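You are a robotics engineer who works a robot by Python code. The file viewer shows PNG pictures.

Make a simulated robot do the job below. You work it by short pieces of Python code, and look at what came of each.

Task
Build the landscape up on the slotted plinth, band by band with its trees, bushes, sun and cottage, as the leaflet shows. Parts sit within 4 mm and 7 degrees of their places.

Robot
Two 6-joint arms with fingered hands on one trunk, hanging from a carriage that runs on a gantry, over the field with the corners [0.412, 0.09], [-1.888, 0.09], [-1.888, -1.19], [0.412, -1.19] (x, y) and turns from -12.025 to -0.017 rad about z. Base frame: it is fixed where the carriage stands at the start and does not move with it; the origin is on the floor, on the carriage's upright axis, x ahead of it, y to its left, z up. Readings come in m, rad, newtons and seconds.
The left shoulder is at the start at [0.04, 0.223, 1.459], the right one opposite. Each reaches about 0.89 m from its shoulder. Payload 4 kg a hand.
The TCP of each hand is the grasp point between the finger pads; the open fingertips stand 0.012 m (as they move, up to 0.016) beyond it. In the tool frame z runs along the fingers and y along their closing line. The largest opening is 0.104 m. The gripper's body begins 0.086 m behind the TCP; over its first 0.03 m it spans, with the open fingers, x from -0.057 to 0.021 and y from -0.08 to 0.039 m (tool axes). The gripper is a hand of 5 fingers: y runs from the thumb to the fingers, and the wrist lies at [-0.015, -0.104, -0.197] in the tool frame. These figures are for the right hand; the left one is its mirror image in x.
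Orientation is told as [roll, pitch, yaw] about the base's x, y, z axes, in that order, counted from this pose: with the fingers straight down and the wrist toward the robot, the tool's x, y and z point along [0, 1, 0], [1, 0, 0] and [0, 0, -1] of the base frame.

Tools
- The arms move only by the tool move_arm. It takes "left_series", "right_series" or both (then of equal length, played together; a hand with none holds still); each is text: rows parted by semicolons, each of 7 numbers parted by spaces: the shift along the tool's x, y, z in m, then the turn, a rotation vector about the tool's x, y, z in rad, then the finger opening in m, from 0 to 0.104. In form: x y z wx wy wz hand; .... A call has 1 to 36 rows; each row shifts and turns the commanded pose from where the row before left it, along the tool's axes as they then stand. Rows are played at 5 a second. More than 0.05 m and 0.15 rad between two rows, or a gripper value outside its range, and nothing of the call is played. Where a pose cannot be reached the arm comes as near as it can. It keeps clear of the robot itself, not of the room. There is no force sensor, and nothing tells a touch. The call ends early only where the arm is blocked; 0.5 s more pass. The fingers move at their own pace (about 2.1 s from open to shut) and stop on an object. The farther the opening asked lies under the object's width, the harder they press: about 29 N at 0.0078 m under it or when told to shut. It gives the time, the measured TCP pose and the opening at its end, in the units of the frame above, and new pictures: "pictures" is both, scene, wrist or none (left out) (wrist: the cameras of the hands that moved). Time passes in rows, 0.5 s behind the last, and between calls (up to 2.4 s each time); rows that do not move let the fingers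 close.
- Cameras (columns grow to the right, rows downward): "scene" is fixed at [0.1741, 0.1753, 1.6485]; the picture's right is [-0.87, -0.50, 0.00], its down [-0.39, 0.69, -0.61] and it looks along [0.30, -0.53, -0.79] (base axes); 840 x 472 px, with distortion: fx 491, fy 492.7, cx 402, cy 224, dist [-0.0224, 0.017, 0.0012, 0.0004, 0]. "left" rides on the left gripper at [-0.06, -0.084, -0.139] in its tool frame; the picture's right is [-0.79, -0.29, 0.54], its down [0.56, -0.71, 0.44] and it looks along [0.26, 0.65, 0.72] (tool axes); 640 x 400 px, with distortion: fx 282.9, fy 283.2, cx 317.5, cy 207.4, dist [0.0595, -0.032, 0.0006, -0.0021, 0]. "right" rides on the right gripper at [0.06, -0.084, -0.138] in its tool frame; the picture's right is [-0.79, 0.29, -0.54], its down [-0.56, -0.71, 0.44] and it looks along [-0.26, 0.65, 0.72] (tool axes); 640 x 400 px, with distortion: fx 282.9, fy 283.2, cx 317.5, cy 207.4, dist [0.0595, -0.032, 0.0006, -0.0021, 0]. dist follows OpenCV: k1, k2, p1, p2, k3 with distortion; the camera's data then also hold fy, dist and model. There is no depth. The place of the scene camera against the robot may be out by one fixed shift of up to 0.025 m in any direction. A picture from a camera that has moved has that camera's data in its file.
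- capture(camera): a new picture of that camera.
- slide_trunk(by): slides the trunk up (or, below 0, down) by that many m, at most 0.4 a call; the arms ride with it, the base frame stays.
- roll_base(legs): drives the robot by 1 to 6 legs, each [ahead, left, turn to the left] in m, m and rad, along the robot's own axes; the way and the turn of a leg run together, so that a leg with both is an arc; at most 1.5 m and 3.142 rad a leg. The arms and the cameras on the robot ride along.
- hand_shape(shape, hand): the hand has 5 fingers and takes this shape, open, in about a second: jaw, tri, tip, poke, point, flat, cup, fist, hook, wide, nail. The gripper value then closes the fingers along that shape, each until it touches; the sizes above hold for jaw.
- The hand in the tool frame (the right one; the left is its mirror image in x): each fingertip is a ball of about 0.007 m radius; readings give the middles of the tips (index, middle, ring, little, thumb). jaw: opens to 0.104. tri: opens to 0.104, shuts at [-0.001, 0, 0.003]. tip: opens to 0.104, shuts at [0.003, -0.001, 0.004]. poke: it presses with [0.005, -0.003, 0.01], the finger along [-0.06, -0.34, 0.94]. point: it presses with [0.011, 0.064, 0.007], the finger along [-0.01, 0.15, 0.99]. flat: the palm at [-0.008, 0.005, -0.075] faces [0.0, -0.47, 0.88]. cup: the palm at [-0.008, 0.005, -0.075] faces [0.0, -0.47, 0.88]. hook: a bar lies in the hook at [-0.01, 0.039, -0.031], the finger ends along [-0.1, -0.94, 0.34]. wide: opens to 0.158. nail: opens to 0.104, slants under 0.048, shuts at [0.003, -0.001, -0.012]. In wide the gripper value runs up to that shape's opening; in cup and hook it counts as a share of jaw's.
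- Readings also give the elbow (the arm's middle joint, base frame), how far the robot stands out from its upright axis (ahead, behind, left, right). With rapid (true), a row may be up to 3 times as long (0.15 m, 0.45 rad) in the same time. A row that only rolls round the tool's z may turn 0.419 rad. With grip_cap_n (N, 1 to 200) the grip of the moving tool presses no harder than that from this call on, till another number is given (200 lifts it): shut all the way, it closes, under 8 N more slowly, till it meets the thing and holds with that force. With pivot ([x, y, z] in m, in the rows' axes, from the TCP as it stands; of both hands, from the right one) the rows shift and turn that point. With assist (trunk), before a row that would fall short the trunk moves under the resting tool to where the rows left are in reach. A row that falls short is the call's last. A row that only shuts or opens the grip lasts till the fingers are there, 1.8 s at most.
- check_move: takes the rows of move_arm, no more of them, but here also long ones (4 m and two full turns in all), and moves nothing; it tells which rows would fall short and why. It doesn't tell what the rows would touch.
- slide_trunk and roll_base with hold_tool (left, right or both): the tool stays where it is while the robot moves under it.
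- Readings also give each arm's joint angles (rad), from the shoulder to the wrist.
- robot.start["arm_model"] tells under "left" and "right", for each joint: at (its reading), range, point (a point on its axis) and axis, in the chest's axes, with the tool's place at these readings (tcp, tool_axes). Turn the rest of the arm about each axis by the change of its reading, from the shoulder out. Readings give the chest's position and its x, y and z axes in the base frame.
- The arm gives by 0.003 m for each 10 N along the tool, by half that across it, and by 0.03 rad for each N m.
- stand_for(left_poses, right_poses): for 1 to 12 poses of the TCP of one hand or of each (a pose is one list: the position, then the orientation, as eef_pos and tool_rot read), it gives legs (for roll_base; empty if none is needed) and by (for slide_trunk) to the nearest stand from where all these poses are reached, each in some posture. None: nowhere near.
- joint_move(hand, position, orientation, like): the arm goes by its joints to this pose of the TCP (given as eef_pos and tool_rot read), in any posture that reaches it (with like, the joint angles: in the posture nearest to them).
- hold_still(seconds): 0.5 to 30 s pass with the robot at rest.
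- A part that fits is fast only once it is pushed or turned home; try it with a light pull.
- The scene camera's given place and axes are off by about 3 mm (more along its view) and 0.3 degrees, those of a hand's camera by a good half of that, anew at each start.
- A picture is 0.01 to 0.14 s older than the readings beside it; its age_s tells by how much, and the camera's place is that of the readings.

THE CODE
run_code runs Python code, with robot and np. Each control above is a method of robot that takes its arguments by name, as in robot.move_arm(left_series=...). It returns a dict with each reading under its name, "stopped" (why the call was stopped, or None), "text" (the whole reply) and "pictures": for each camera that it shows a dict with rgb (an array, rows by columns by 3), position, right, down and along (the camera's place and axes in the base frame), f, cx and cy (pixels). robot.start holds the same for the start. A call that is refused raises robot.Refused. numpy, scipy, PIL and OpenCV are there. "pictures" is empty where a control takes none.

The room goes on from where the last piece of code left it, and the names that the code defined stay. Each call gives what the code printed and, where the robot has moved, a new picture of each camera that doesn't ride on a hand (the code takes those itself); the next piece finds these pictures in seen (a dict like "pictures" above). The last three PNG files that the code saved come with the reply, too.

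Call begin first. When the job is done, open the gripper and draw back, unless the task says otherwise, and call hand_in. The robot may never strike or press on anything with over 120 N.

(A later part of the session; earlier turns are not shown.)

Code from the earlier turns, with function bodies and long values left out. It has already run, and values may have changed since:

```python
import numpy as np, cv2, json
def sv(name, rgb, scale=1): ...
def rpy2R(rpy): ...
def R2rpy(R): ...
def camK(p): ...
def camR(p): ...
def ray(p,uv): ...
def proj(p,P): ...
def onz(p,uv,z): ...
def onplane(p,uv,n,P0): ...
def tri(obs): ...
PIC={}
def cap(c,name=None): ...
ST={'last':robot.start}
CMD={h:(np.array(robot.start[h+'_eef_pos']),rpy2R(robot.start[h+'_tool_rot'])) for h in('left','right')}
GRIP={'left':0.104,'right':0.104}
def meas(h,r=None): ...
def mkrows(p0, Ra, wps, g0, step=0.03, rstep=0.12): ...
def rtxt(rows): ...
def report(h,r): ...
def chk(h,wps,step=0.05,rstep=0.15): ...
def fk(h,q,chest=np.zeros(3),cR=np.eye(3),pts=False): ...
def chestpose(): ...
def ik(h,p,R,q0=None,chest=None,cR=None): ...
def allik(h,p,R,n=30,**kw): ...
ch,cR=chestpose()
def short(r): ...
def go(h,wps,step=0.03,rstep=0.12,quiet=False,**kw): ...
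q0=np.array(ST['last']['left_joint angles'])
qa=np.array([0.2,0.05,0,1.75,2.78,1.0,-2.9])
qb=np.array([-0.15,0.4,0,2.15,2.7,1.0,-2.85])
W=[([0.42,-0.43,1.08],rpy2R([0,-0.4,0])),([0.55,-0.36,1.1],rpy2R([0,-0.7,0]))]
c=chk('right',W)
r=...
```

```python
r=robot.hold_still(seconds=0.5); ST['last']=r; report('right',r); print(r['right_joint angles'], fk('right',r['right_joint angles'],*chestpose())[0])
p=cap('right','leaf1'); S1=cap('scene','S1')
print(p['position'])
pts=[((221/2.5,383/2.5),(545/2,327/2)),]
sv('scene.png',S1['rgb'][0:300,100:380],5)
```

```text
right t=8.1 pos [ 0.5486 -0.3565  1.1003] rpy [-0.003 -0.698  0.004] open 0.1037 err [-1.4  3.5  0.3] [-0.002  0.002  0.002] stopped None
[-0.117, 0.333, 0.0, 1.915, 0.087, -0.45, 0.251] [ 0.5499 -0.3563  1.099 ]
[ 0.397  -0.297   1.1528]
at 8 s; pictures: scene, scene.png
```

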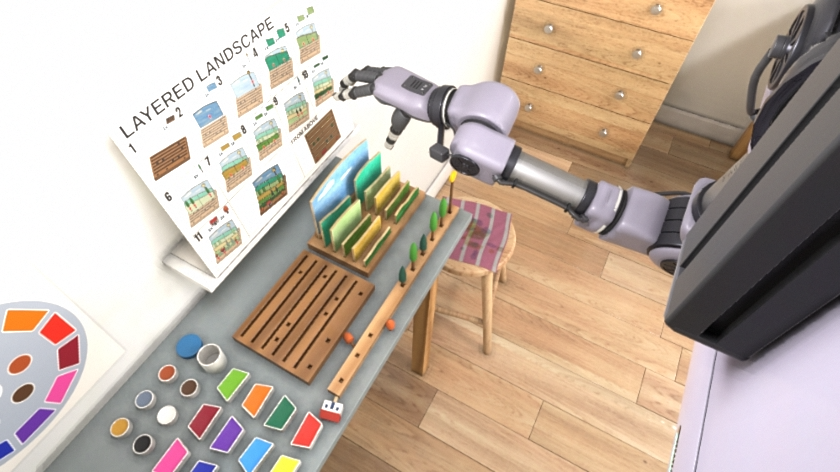

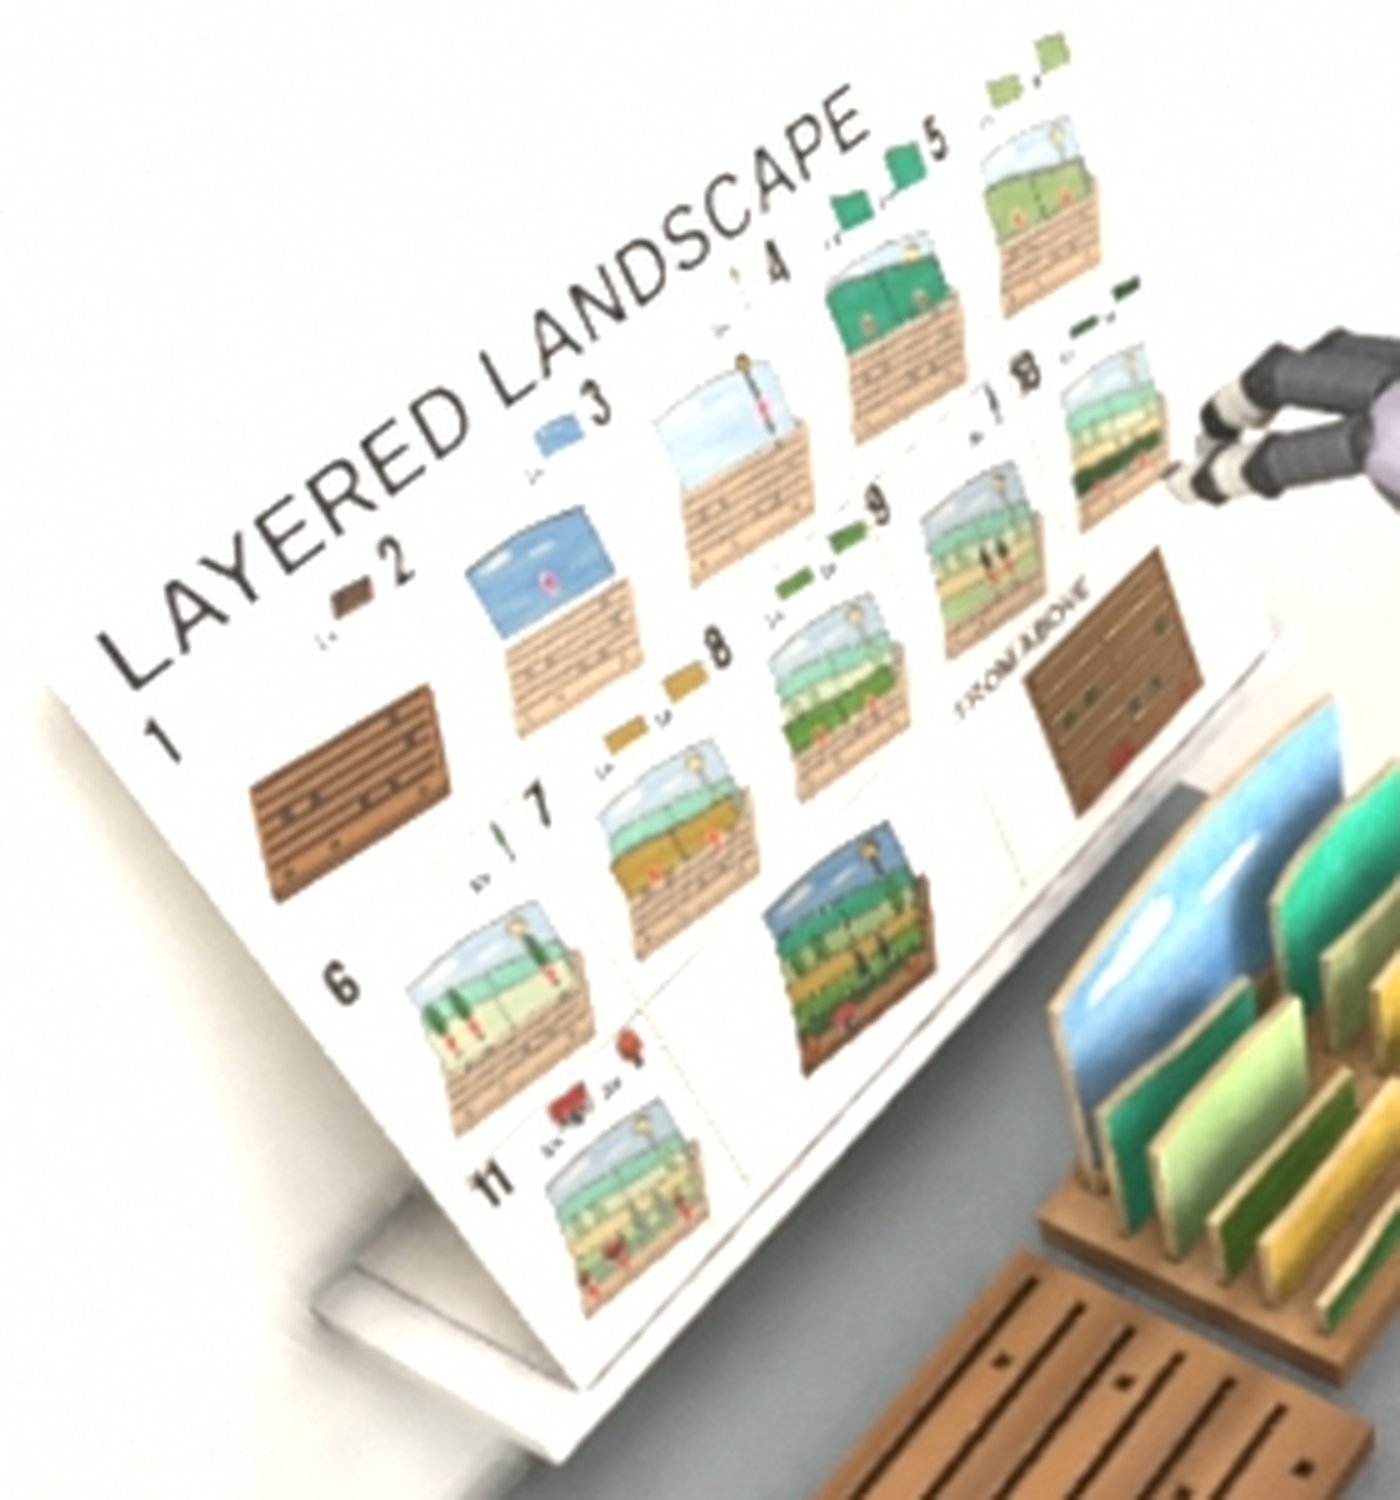

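```python
def px(X,Y,s,x0=0,y0=0): return (x0+(X+0.5)/s-0.5,y0+(Y+0.5)/s-0.5)
p=PIC['leaf1']
pr=[((221,383),(765,913)),((384,510),(889,821)),((244,648),(935,970)),((52,512),(807,1076)),((582,620),(1024,677)),((760,731),(1158,546)),((476,769),(1078,816)),((698,190),(742,364)),((444,35),(548,582)),((503,193),(694,587))]
Xs=[]
for a,b in pr:
    X,e=tri([(p,px(*a,2.5)),(S1,px(*b,5,100,0))]); Xs.append(X); print(X,e)
Xs=np.array(Xs); c=Xs.mean(0); n=np.linalg.svd(Xs-c)[2][2]; n*=np.sign(-n[0]); print(c,n)
LP=(c,n)
def rect(p,O,ex,ey,w,h,res):
    # O: top-left 3D point, ex right, ey down
    u=np.arange(int(w/res))*res; v=np.arange(int(h/res))*res
    U,V=np.meshgrid(u,v); P=np.array(O)+U[...,None]*np.array(ex)+V[...,None]*np.array(ey)
    Q=(P.reshape(-1,3)-p['position'])@camR(p)
    x=Q[:,0]/Q[:,2];y=Q[:,1]/Q[:,2]; r2=x*x+y*y; k1,k2,p1,p2,k3=p['dist']
    f=1+k1*r2+k2*r2*r2
    xd=x*f+2*p1*x*y+p2*(r2+2*x*x); yd=y*f+p1*(r2+2*y*y)+2*p2*x*y
    mu=p['f']*xd+p['cx']; mv=p['fy']*yd+p['cy']; bad=(Q[:,2]<=0)|(r2>2.5); mu[bad]=-10
    return cv2.remap(p['rgb'],mu.reshape(U.shape).astype('f4'),mv.reshape(U.shape).astype('f4'),cv2.INTER_CUBIC)
def leafimg(p,y0=0.0,top=0.22,w=0.48,h=0.36,res=0.0003):
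    c,n=LP; ex=np.cross([0,0,1],n); ex/=np.linalg.norm(ex); ex*=np.sign(-ex[1]); ey=np.cross(ex,n); ey*=np.sign(-ey[2])
    O=c+ex*(y0-c[1])/ex[1]-ey*top
    return rect(p,O,ex,ey,w,h,res)
def gain(im,g=1.4): return np.clip(im.astype(float)*g,0,255).astype('u1')
sv('leaf.png',gain(leafimg(p)))
```

```text
[ 0.6665 -0.1827  1.0404] [array([ 0.1, -0. ]), array([0. , 0.1])]
[ 0.6659 -0.2446  1.0305] [array([-0.8,  0.3]), array([-0. , -0.4])]
[ 0.6533 -0.2355  0.9668] [array([-0.4,  0.2]), array([-0.1, -0.1])]
[ 0.6537 -0.1671  0.9785] [array([-0.3,  0.1]), array([-0. , -0.1])]
[ 0.6665 -0.3251  1.0331] [array([-0.1,  0. ]), array([ 0. , -0.1])]
[ 0.6686 -0.4142  1.0303] [array([-0.8,  0.1]), array([ 0.2, -0.4])]
[ 0.6537 -0.3256  0.966 ] [array([ 0.6, -0.3]), array([0. , 0.3])]
[ 0.7    -0.267   1.1929] [array([-0.6,  0. ]), array([ 0.1, -0.4])]
[ 0.697  -0.1719  1.1777] [array([-0.4,  0. ]), array([ 0. , -0.2])]
[ 0.6895 -0.215   1.147 ] [array([-0.2,  0. ]), array([ 0. , -0.1])]
[ 0.6715 -0.2548  1.0563] [-0.9786 -0.013   0.2054]
at 8 s; pictures: leaf.png
```

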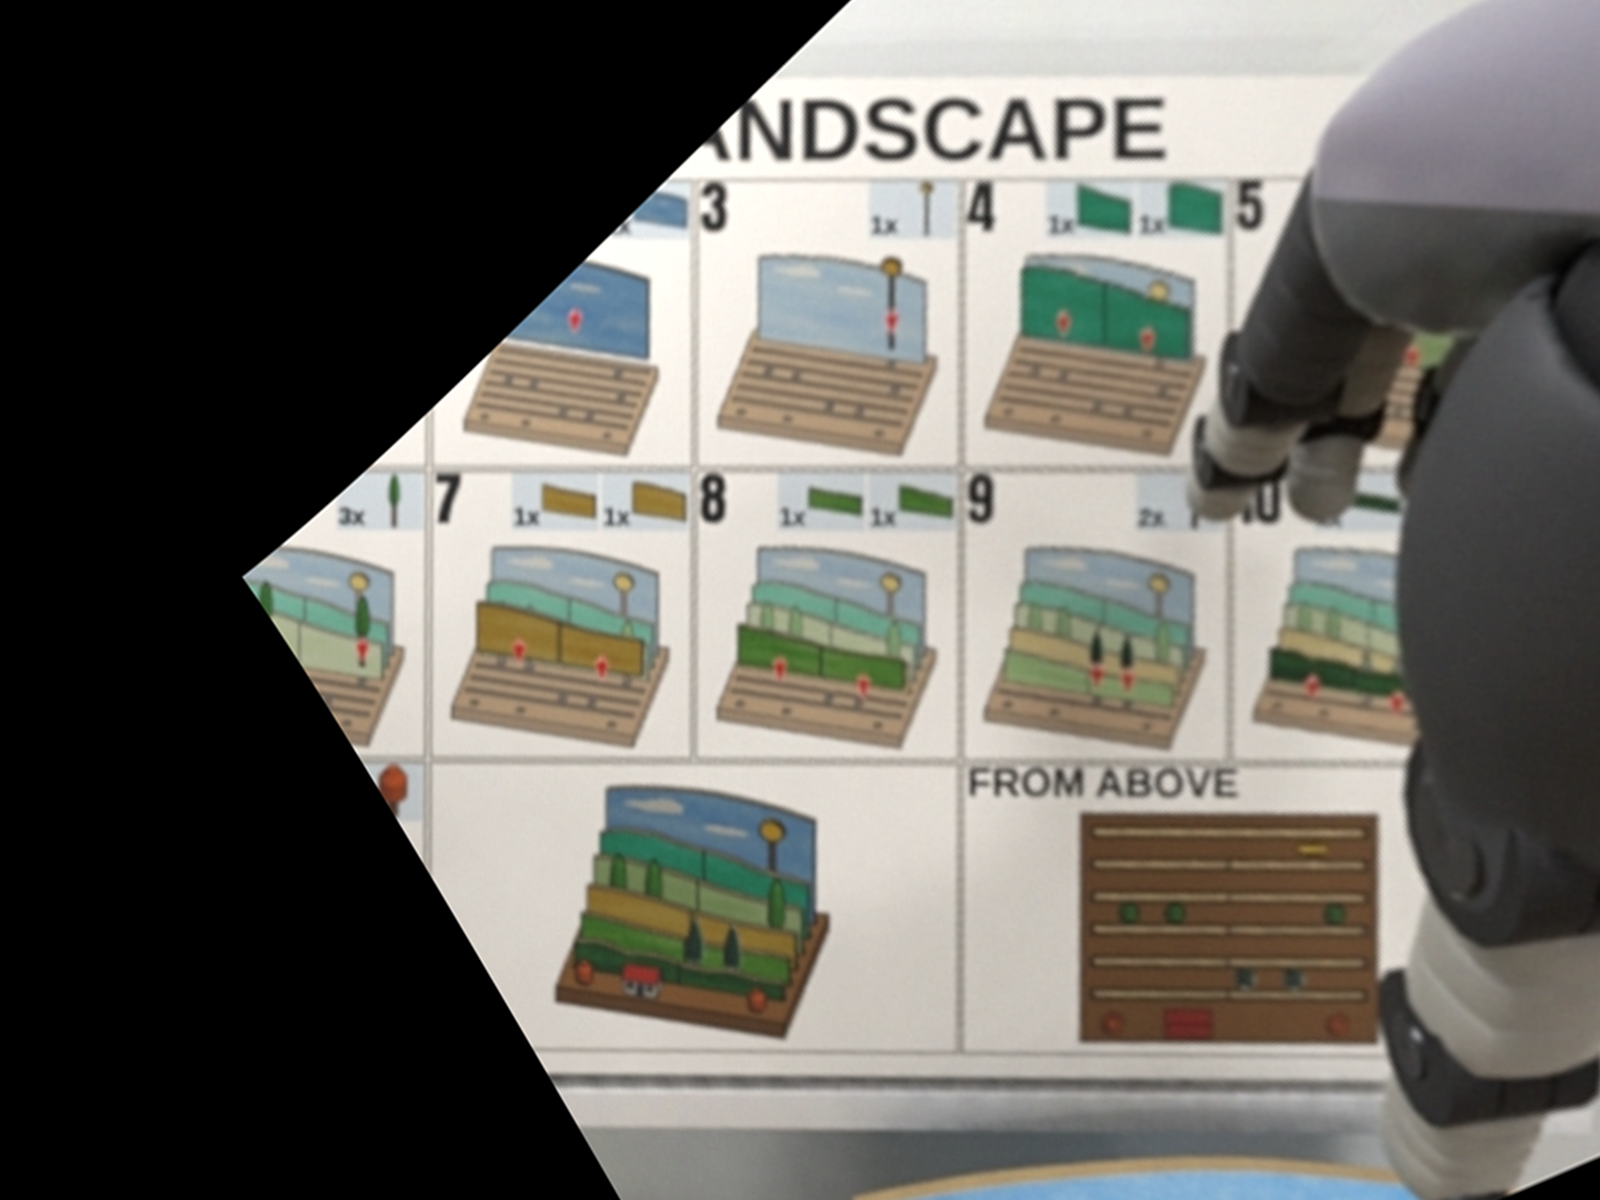

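```python
def sync(h): CMD[h]=meas(h)
def safego(h,W,**kw):
    rows,p,R,g=mkrows(CMD[h][0],CMD[h][1],W,GRIP[h],0.05,0.15)
    if len(rows)>36: rows,p,R,g=mkrows(CMD[h][0],CMD[h][1],W,GRIP[h],0.2,0.6)
    c=robot.check_move(**{h+'_series':rtxt(rows)})
    if 'every row is in reach' not in c['text']:
        print(c['text']); raise RuntimeError('not reachable')
    return go(h,W,**kw)
sync('right')
safego('right',[(None,None,0.02,8)])
safego('right',[([0.62,-0.47,1.13],rpy2R([0,-0.7,0]))]); p=cap('right','leaf2'); sv('leaf2.png',gain(leafimg(p,y0=-0.24,top=0.18,w=0.24,h=0.28,res=0.0002)))
safego('right',[([0.62,-0.33,1.10],rpy2R([0,-0.7,0]))]); p=cap('right','leaf3'); sv('leaf3.png',gain(leafimg(p,y0=-0.1,top=0.18,w=0.28,h=0.28,res=0.0002)))
safego('right',[([0.61,-0.27,1.04],rpy2R([0,-0.7,0]))]); p=cap('right','leaf4'); sv('leaf4.png',gain(leafimg(p,y0=-0.05,top=0.13,w=0.28,h=0.24,res=0.0002)))
```

```text
right t=11.2 pos [ 0.5485 -0.3566  1.1002] rpy [-0.003 -0.698  0.004] open 0.0221 err [-0.1 -0.1 -0.1] [0. 0. 0.] stopped None
right t=12.7 pos [ 0.6197 -0.4727  1.13  ] rpy [ 0.006 -0.704 -0.006] open 0.0222 err [-0.3 -2.7  0. ] [ 0.005 -0.004 -0.002] stopped None
right t=14.1 pos [ 0.6207 -0.3292  1.099 ] rpy [ 0.002 -0.704 -0.007] open 0.0222 err [ 0.7  0.8 -1. ] [ 0.002 -0.004 -0.006] stopped None
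right t=15.1 pos [ 0.6121 -0.2712  1.0382] rpy [ 0.    -0.704 -0.007] open 0.0222 err [ 2.1 -1.2 -1.8] [-0.    -0.004 -0.007] stopped None
at 15 s; pictures: scene, leaf2.png, leaf3.png, leaf4.png
```

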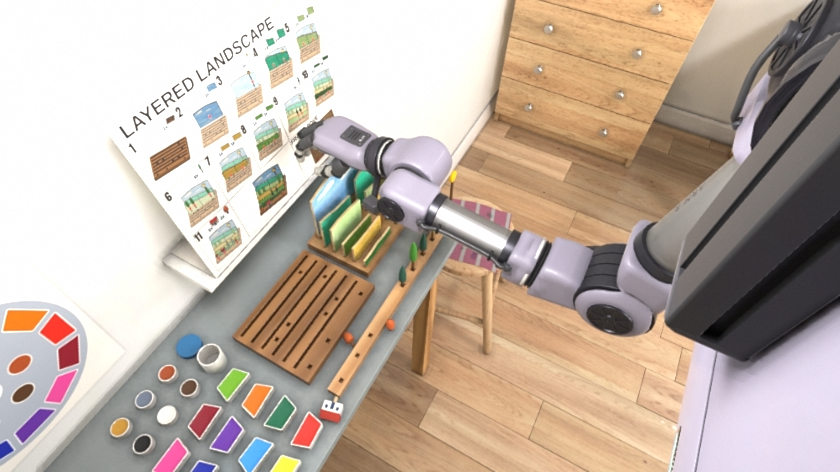

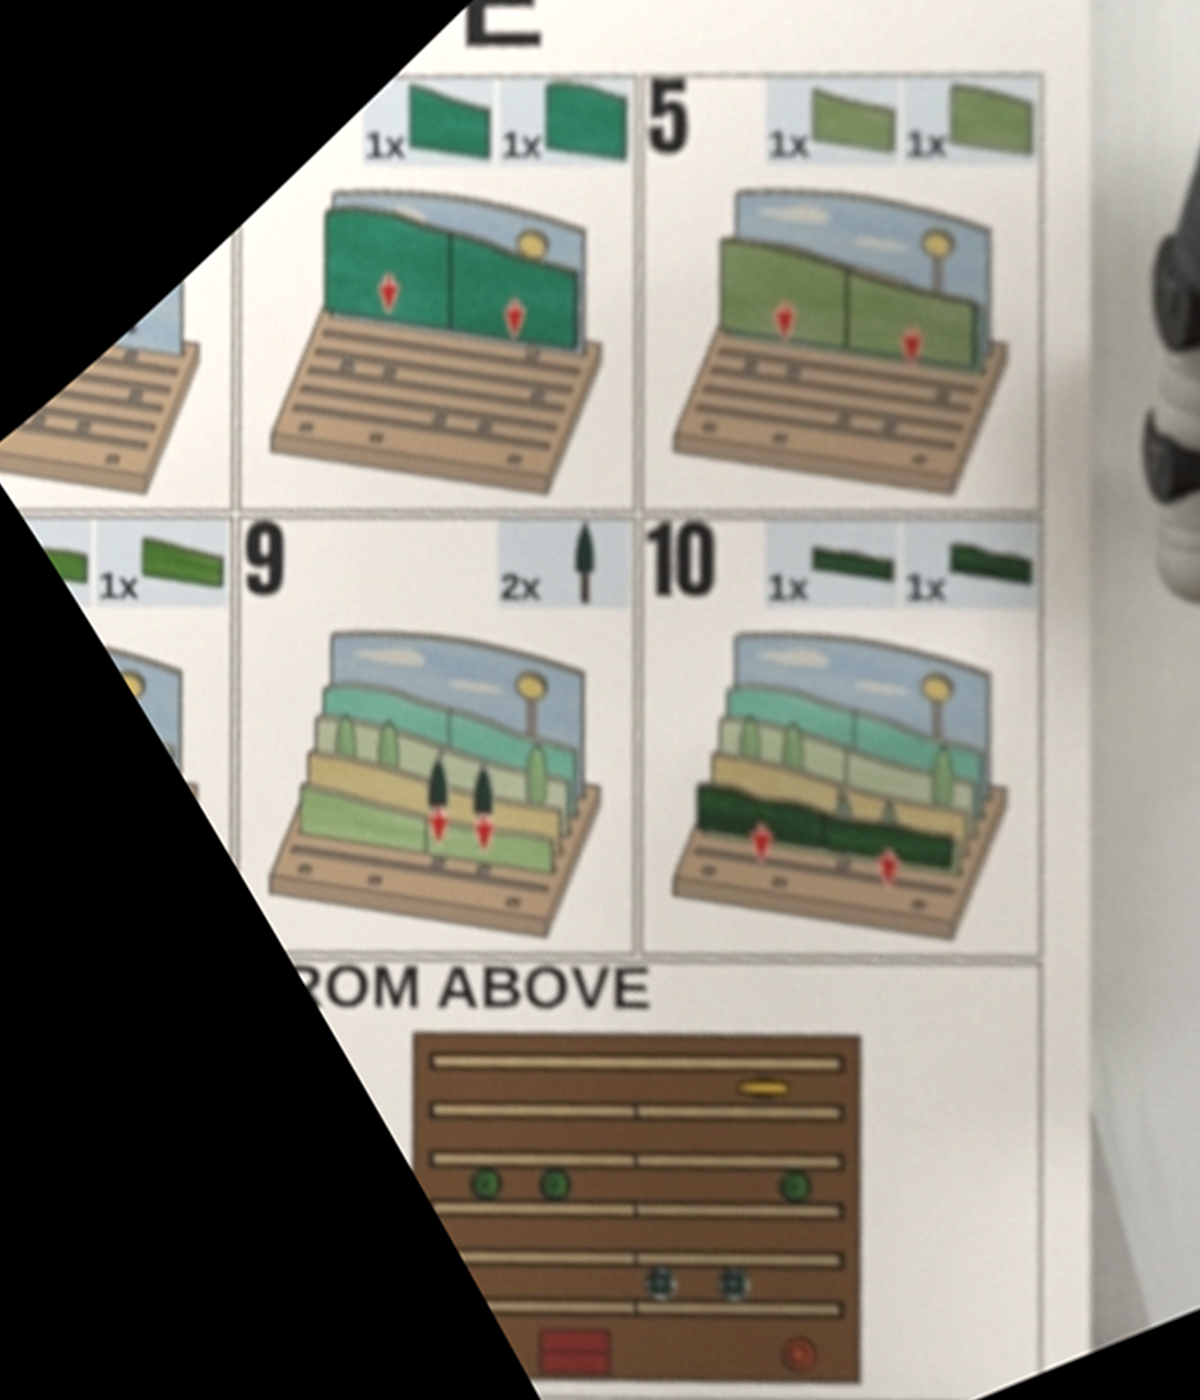

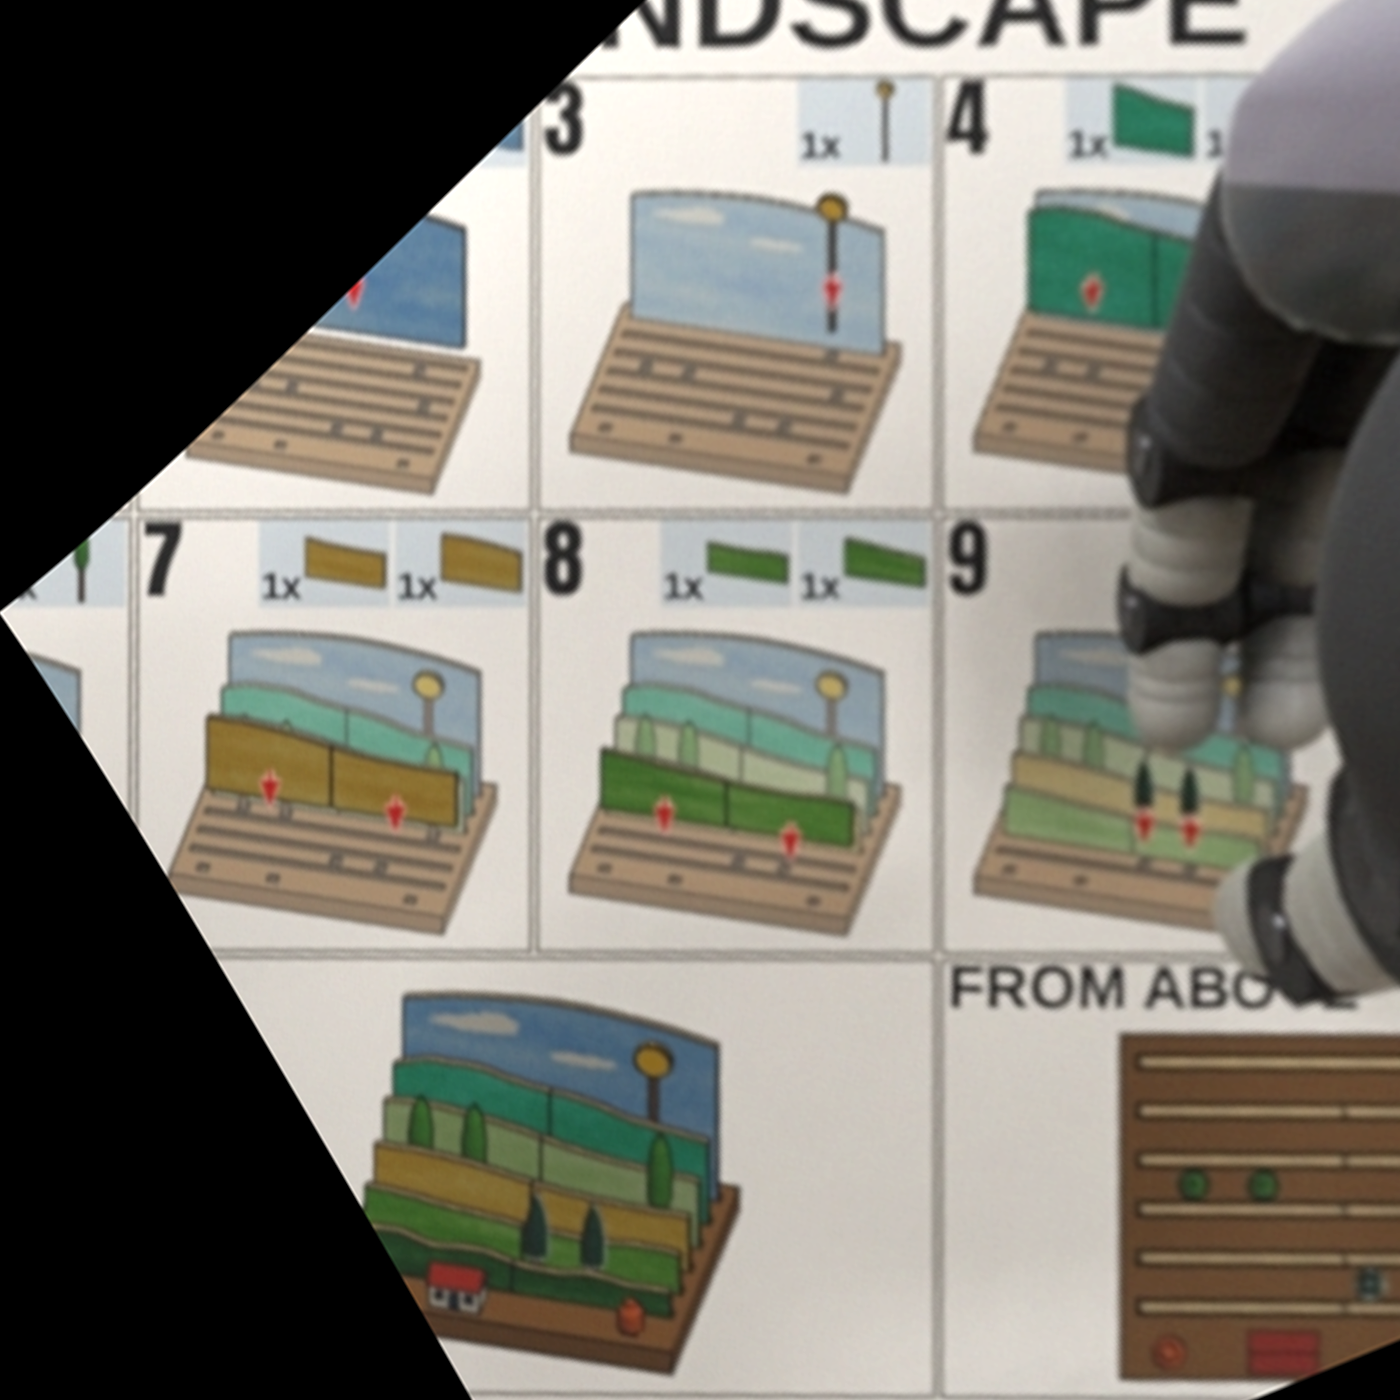

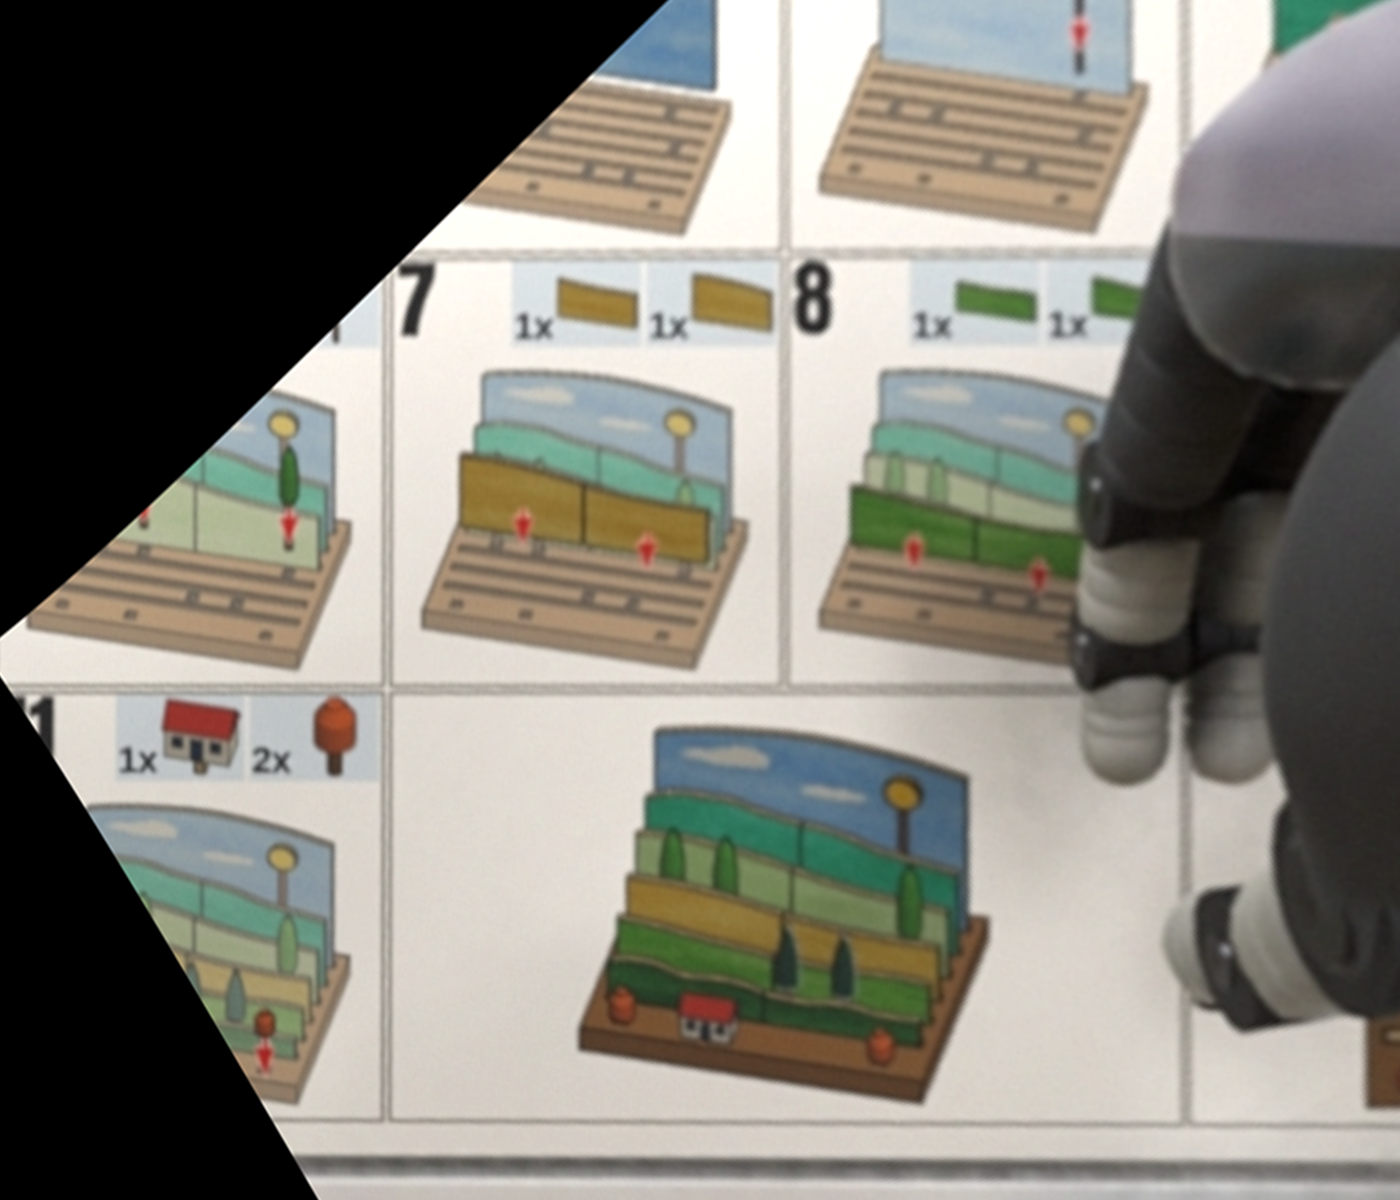

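```python
safego('right',[([0.55,-0.33,1.06],rpy2R([0,-0.5,0])),([0.5,-0.42,1.02],rpy2R([0,-0.3,0]))]); p=cap('right','v1'); sv('v1.png',gain(p['rgb'],1.3),2.5)
poses=[[0.62,-0.36,0.94,0,0,0],[0.5,-0.41,0.85,0,0,0],[0.42,-0.46,0.92,0,0,0],[0.61,-0.11,0.94,0,0,0],[0.49,-0.06,0.85,0,0,0],[0.56,-0.04,0.89,0,0,0],[0.46,-0.03,0.84,0,0,0],[0.5,-0.06,0.98,0,0,0]]
print(robot.stand_for(right_poses=poses)['text'])
print(robot.stand_for(left_poses=poses)['text'])
```

```text
right t=16.9 pos [ 0.4998 -0.4204  1.0224] rpy [ 0.005 -0.305 -0.003] open 0.0222 err [-0.2 -0.4  2.4] [ 0.005 -0.005 -0.002] stopped None
legs: [[0.0, -0.15, 0.0], [0.0, 0.0, 0.524]]
by: 0.0
legs: [[0.0, -0.15, 0.0], [0.0, 0.0, -1.047]]
by: 0.0
at 17 s; pictures: scene, v1.png
```

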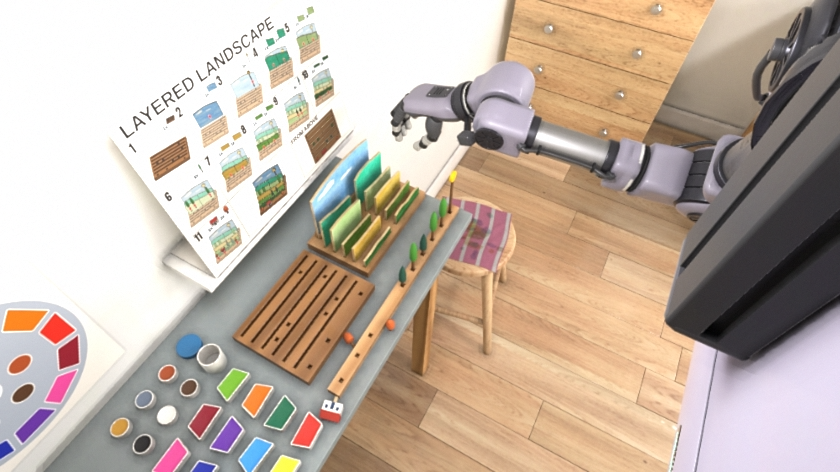

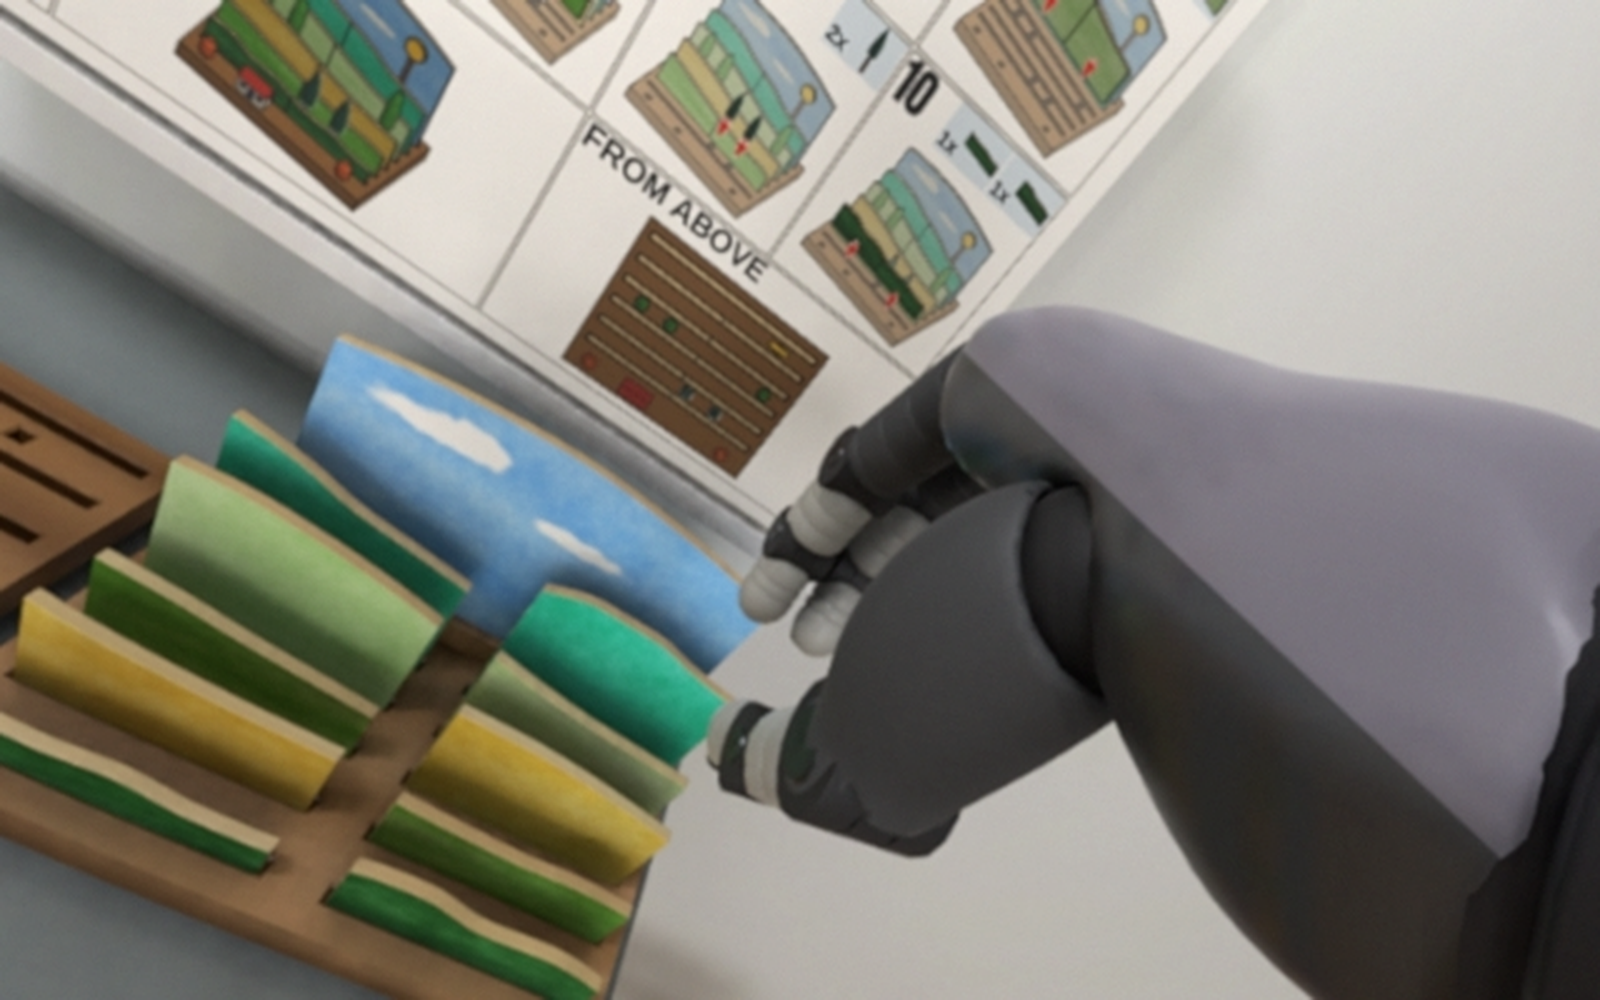

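```python
views=[('v2',[0.42,-0.42,1.01],[0,-0.1,0]),('v3',[0.50,-0.48,1.03],[0,0.15,0]),('v4',[0.52,-0.36,1.02],[0,0.15,0])]
for nme,pp,rpy in views:
    try:
        safego('right',[(pp,rpy2R(rpy))]); robot.hold_still(seconds=0.5); p=cap('right',nme); sv(nme+'.png',gain(p['rgb'],1.3),2.5)
    except RuntimeError as e: print(nme,e)
```

```text
right t=18.0 pos [ 0.4201 -0.4221  1.009 ] rpy [ 0.003 -0.107 -0.004] open 0.0222 err [ 0.1 -2.1 -1. ] [ 0.003 -0.007 -0.004] stopped None
right t=19.7 pos [ 0.5001 -0.4817  1.0273] rpy [ 0.002  0.149 -0.002] open 0.0222 err [ 0.1 -1.7 -2.7] [ 0.002 -0.001 -0.002] stopped None
right t=21.6 pos [ 0.5218 -0.3621  1.0207] rpy [-0.002  0.148 -0.004] open 0.0222 err [ 1.8 -2.1  0.7] [-0.002 -0.002 -0.004] stopped None
at 22 s; pictures: scene, v2.png, v3.png, v4.png
```

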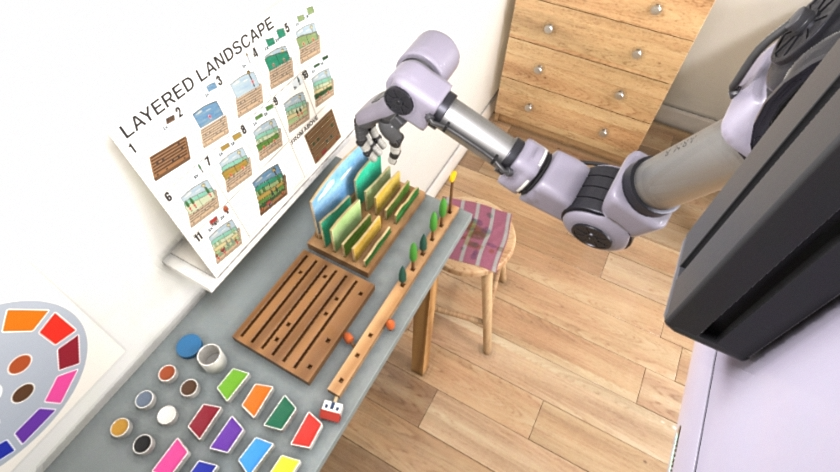

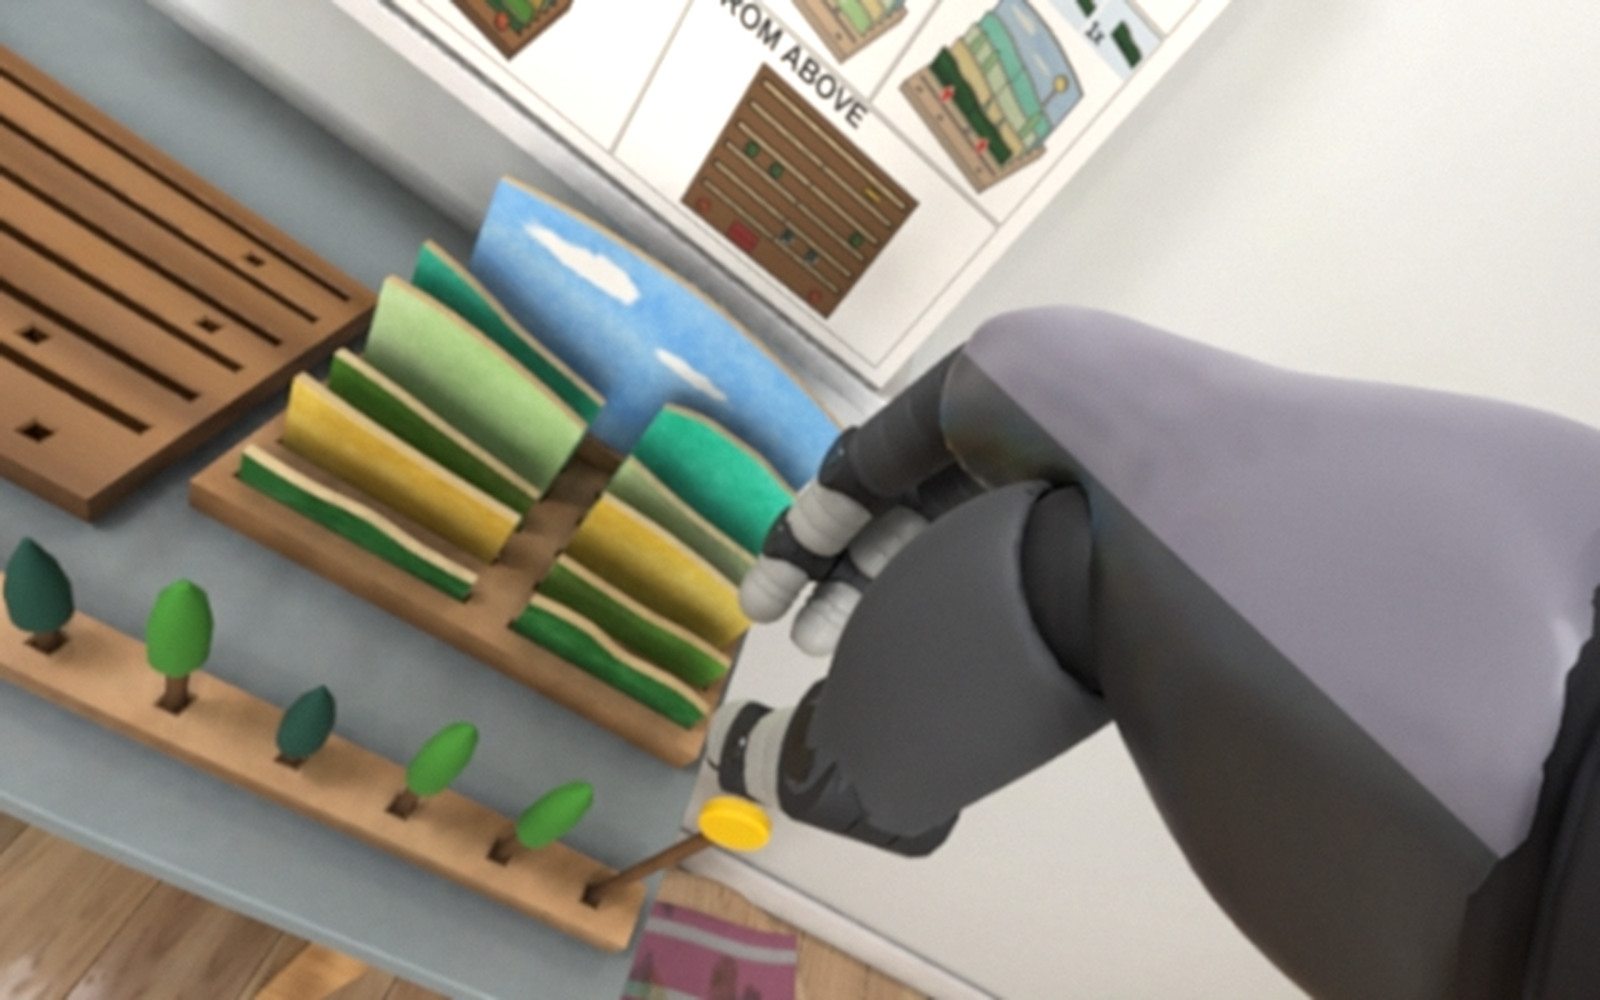

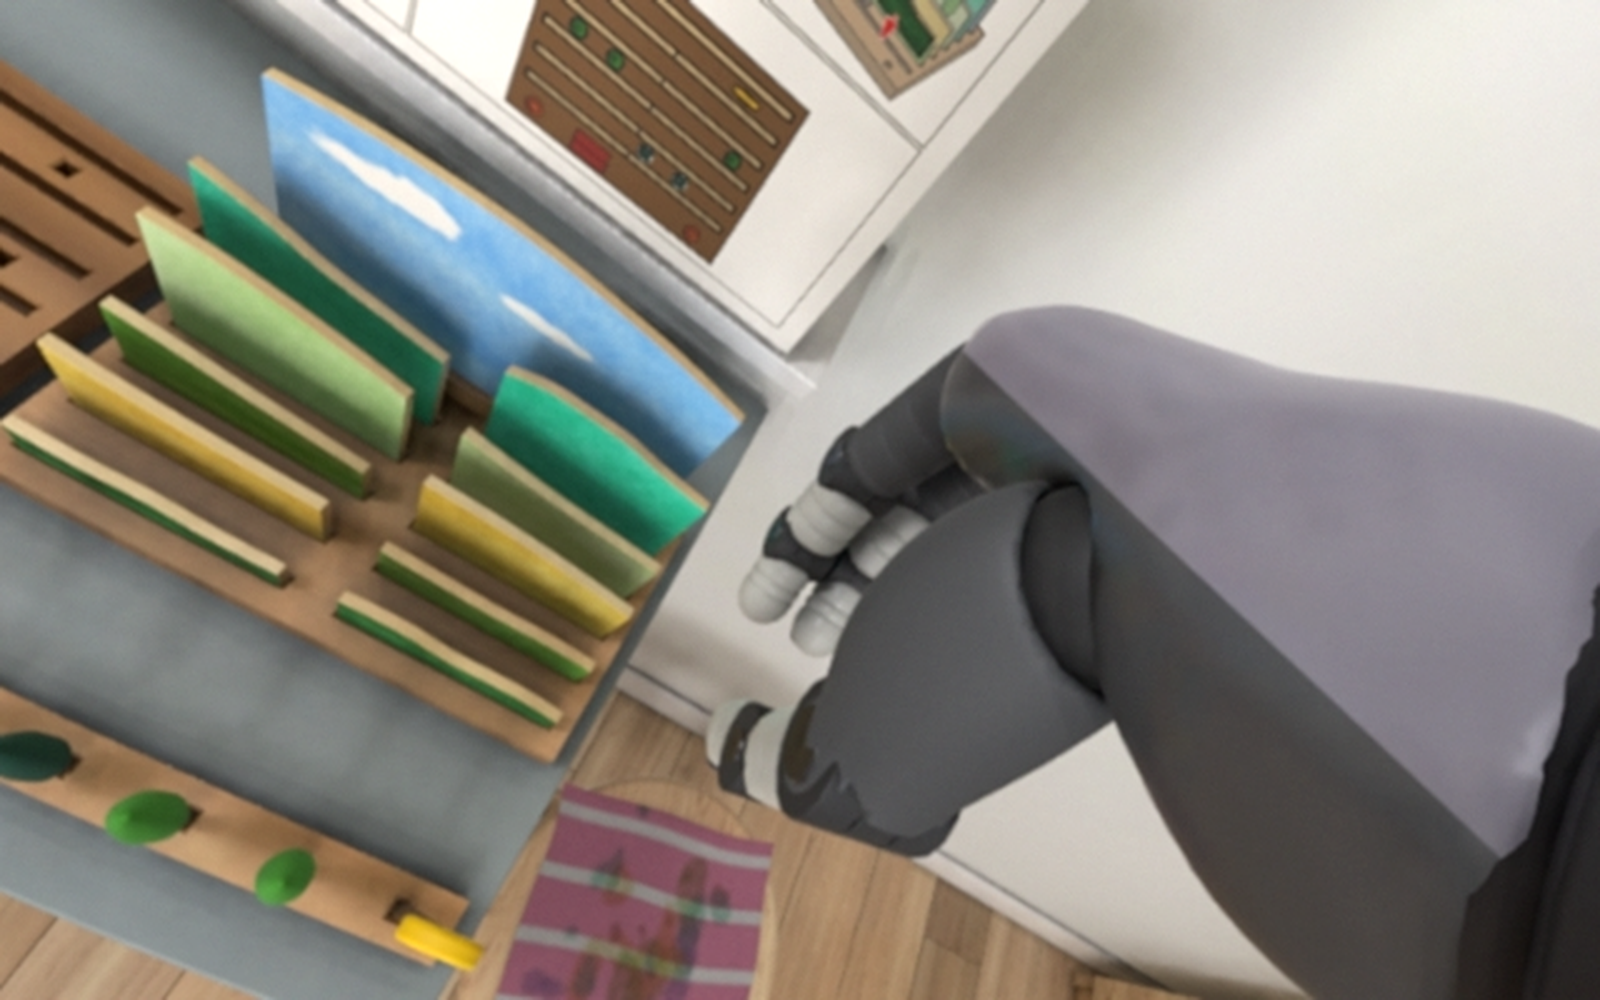

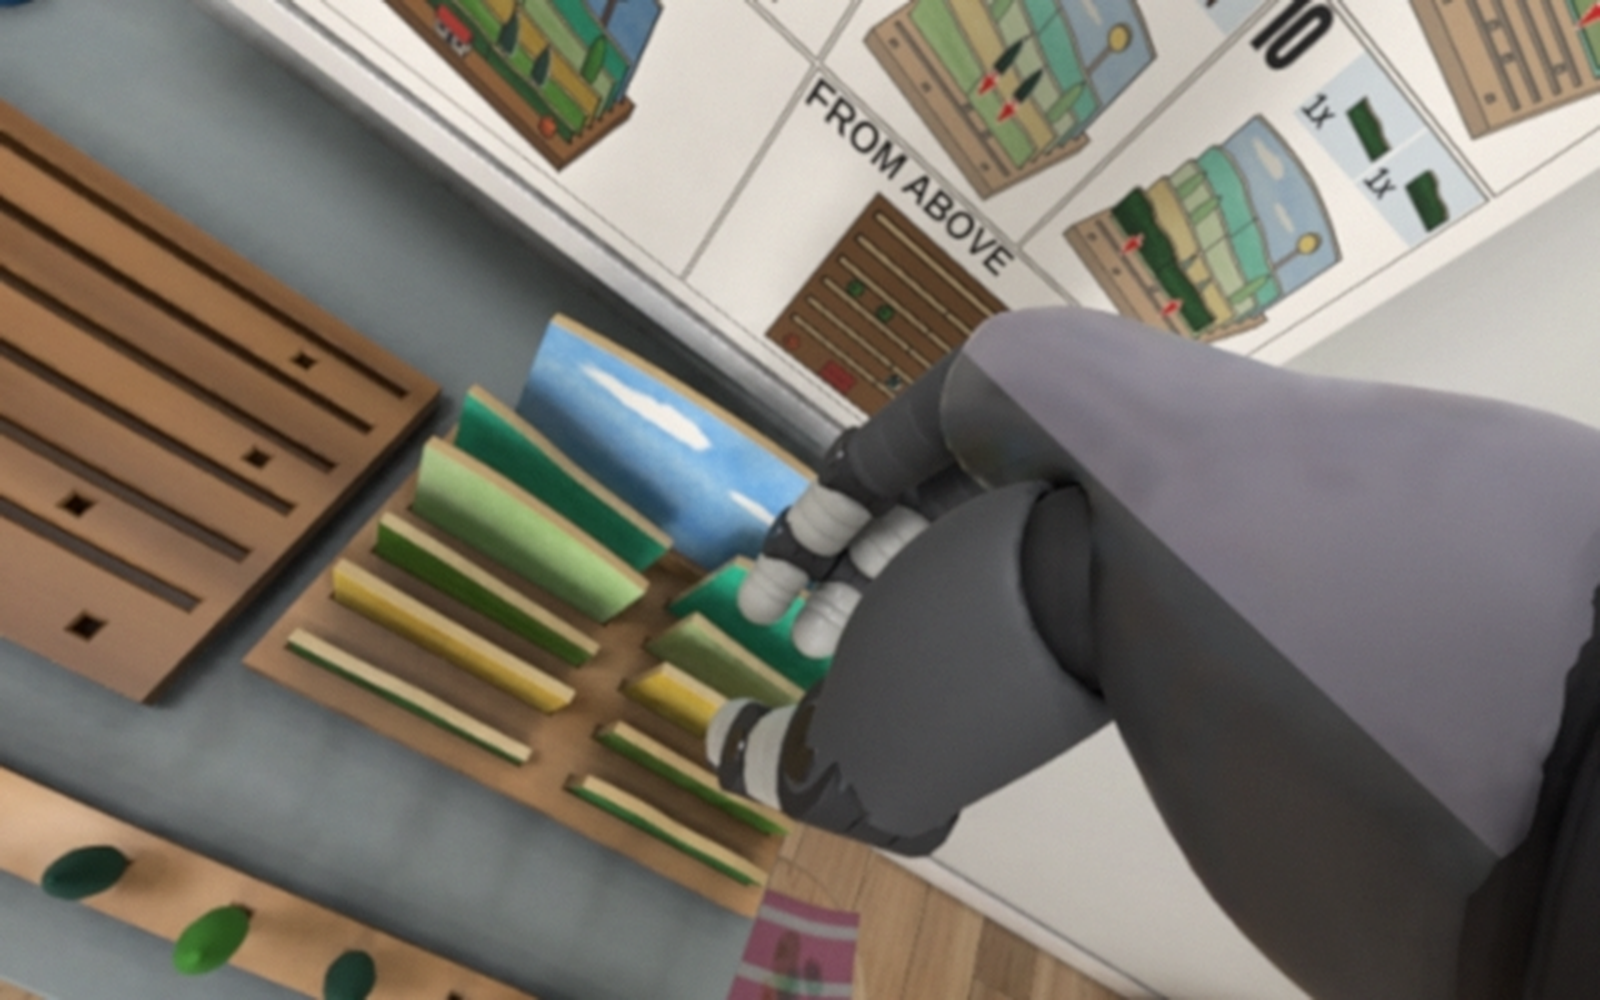

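```python
p=cap('left','Lside'); sv('left.png',gain(p['rgb'],1.3),2); print(p['position'],p['along'],p['right'])
for tgt in ([0.6,-0.2,1.0],[0.6,-0.15,1.0],[0.49,-0.2,0.98],[0.49,-0.15,0.98]):
    print(tgt); chk('right',[(tgt,rpy2R([0,0,0]))])
```

```text
[0.3802 0.2289 1.1147] [ 0.7686  0.6332 -0.091 ] [ 0.1711 -0.3406 -0.9245]
[0.6, -0.2, 1.0]
every row is in reach
right fingertips at the last pose, as now bent (base frame): [[0.619, -0.195, 0.996], [0.619, -0.212, 0.996], [0.619, -0.229, 1.0], [0.62, -0.249, 1.012], [0.584, -0.202, 0.998]]
[0.6, -0.15, 1.0]
right hand would fall short: row 5 (row 5: the arm would meet the robot's body; short by 0.04 m and 0.035 rad; the last pose is in reach with the trunk moved by -0.3 m; with assist the robot looks for a place from which the rows are in reach)
right fingertips at the last pose, as now bent (base frame): [[0.619, -0.145, 0.997], [0.619, -0.162, 0.997], [0.619, -0.179, 1.001], [0.62, -0.199, 1.012], [0.584, -0.152, 0.999]]
[0.49, -0.2, 0.98]
right hand would fall short: row 4 (row 4: the arm would meet the robot's body; short by 0.009 m and 0.0 rad; the last pose is in reach with the trunk moved by 0.05 m; with assist the robot looks for a place from which the rows are in reach)
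right fingertips at the last pose, as now bent (base frame): [[0.509, -0.194, 0.976], [0.509, -0.211, 0.976], [0.509, -0.228, 0.98], [0.51, -0.248, 0.992], [0.474, -0.201, 0.978]]
[0.49, -0.15, 0.98]
right hand would fall short: row 4, 5 (row 4: the arm would meet the robot's body; short by 0.018 m and 0.017 rad; no clear posture reaches the last pose from here; it does with the tool turned by [-0.262, 0.0, 0.0] rad about the base axes; with assist the robot looks for a place from which the rows are in reach)
right fingertips at the last pose, as now bent (base frame): [[0.509, -0.144, 0.976], [0.509, -0.161, 0.976], [0.509, -0.178, 0.98], [0.51, -0.198, 0.992], [0.474, -0.151, 0.978]]
at 22 s; pictures: scene, left.png
```

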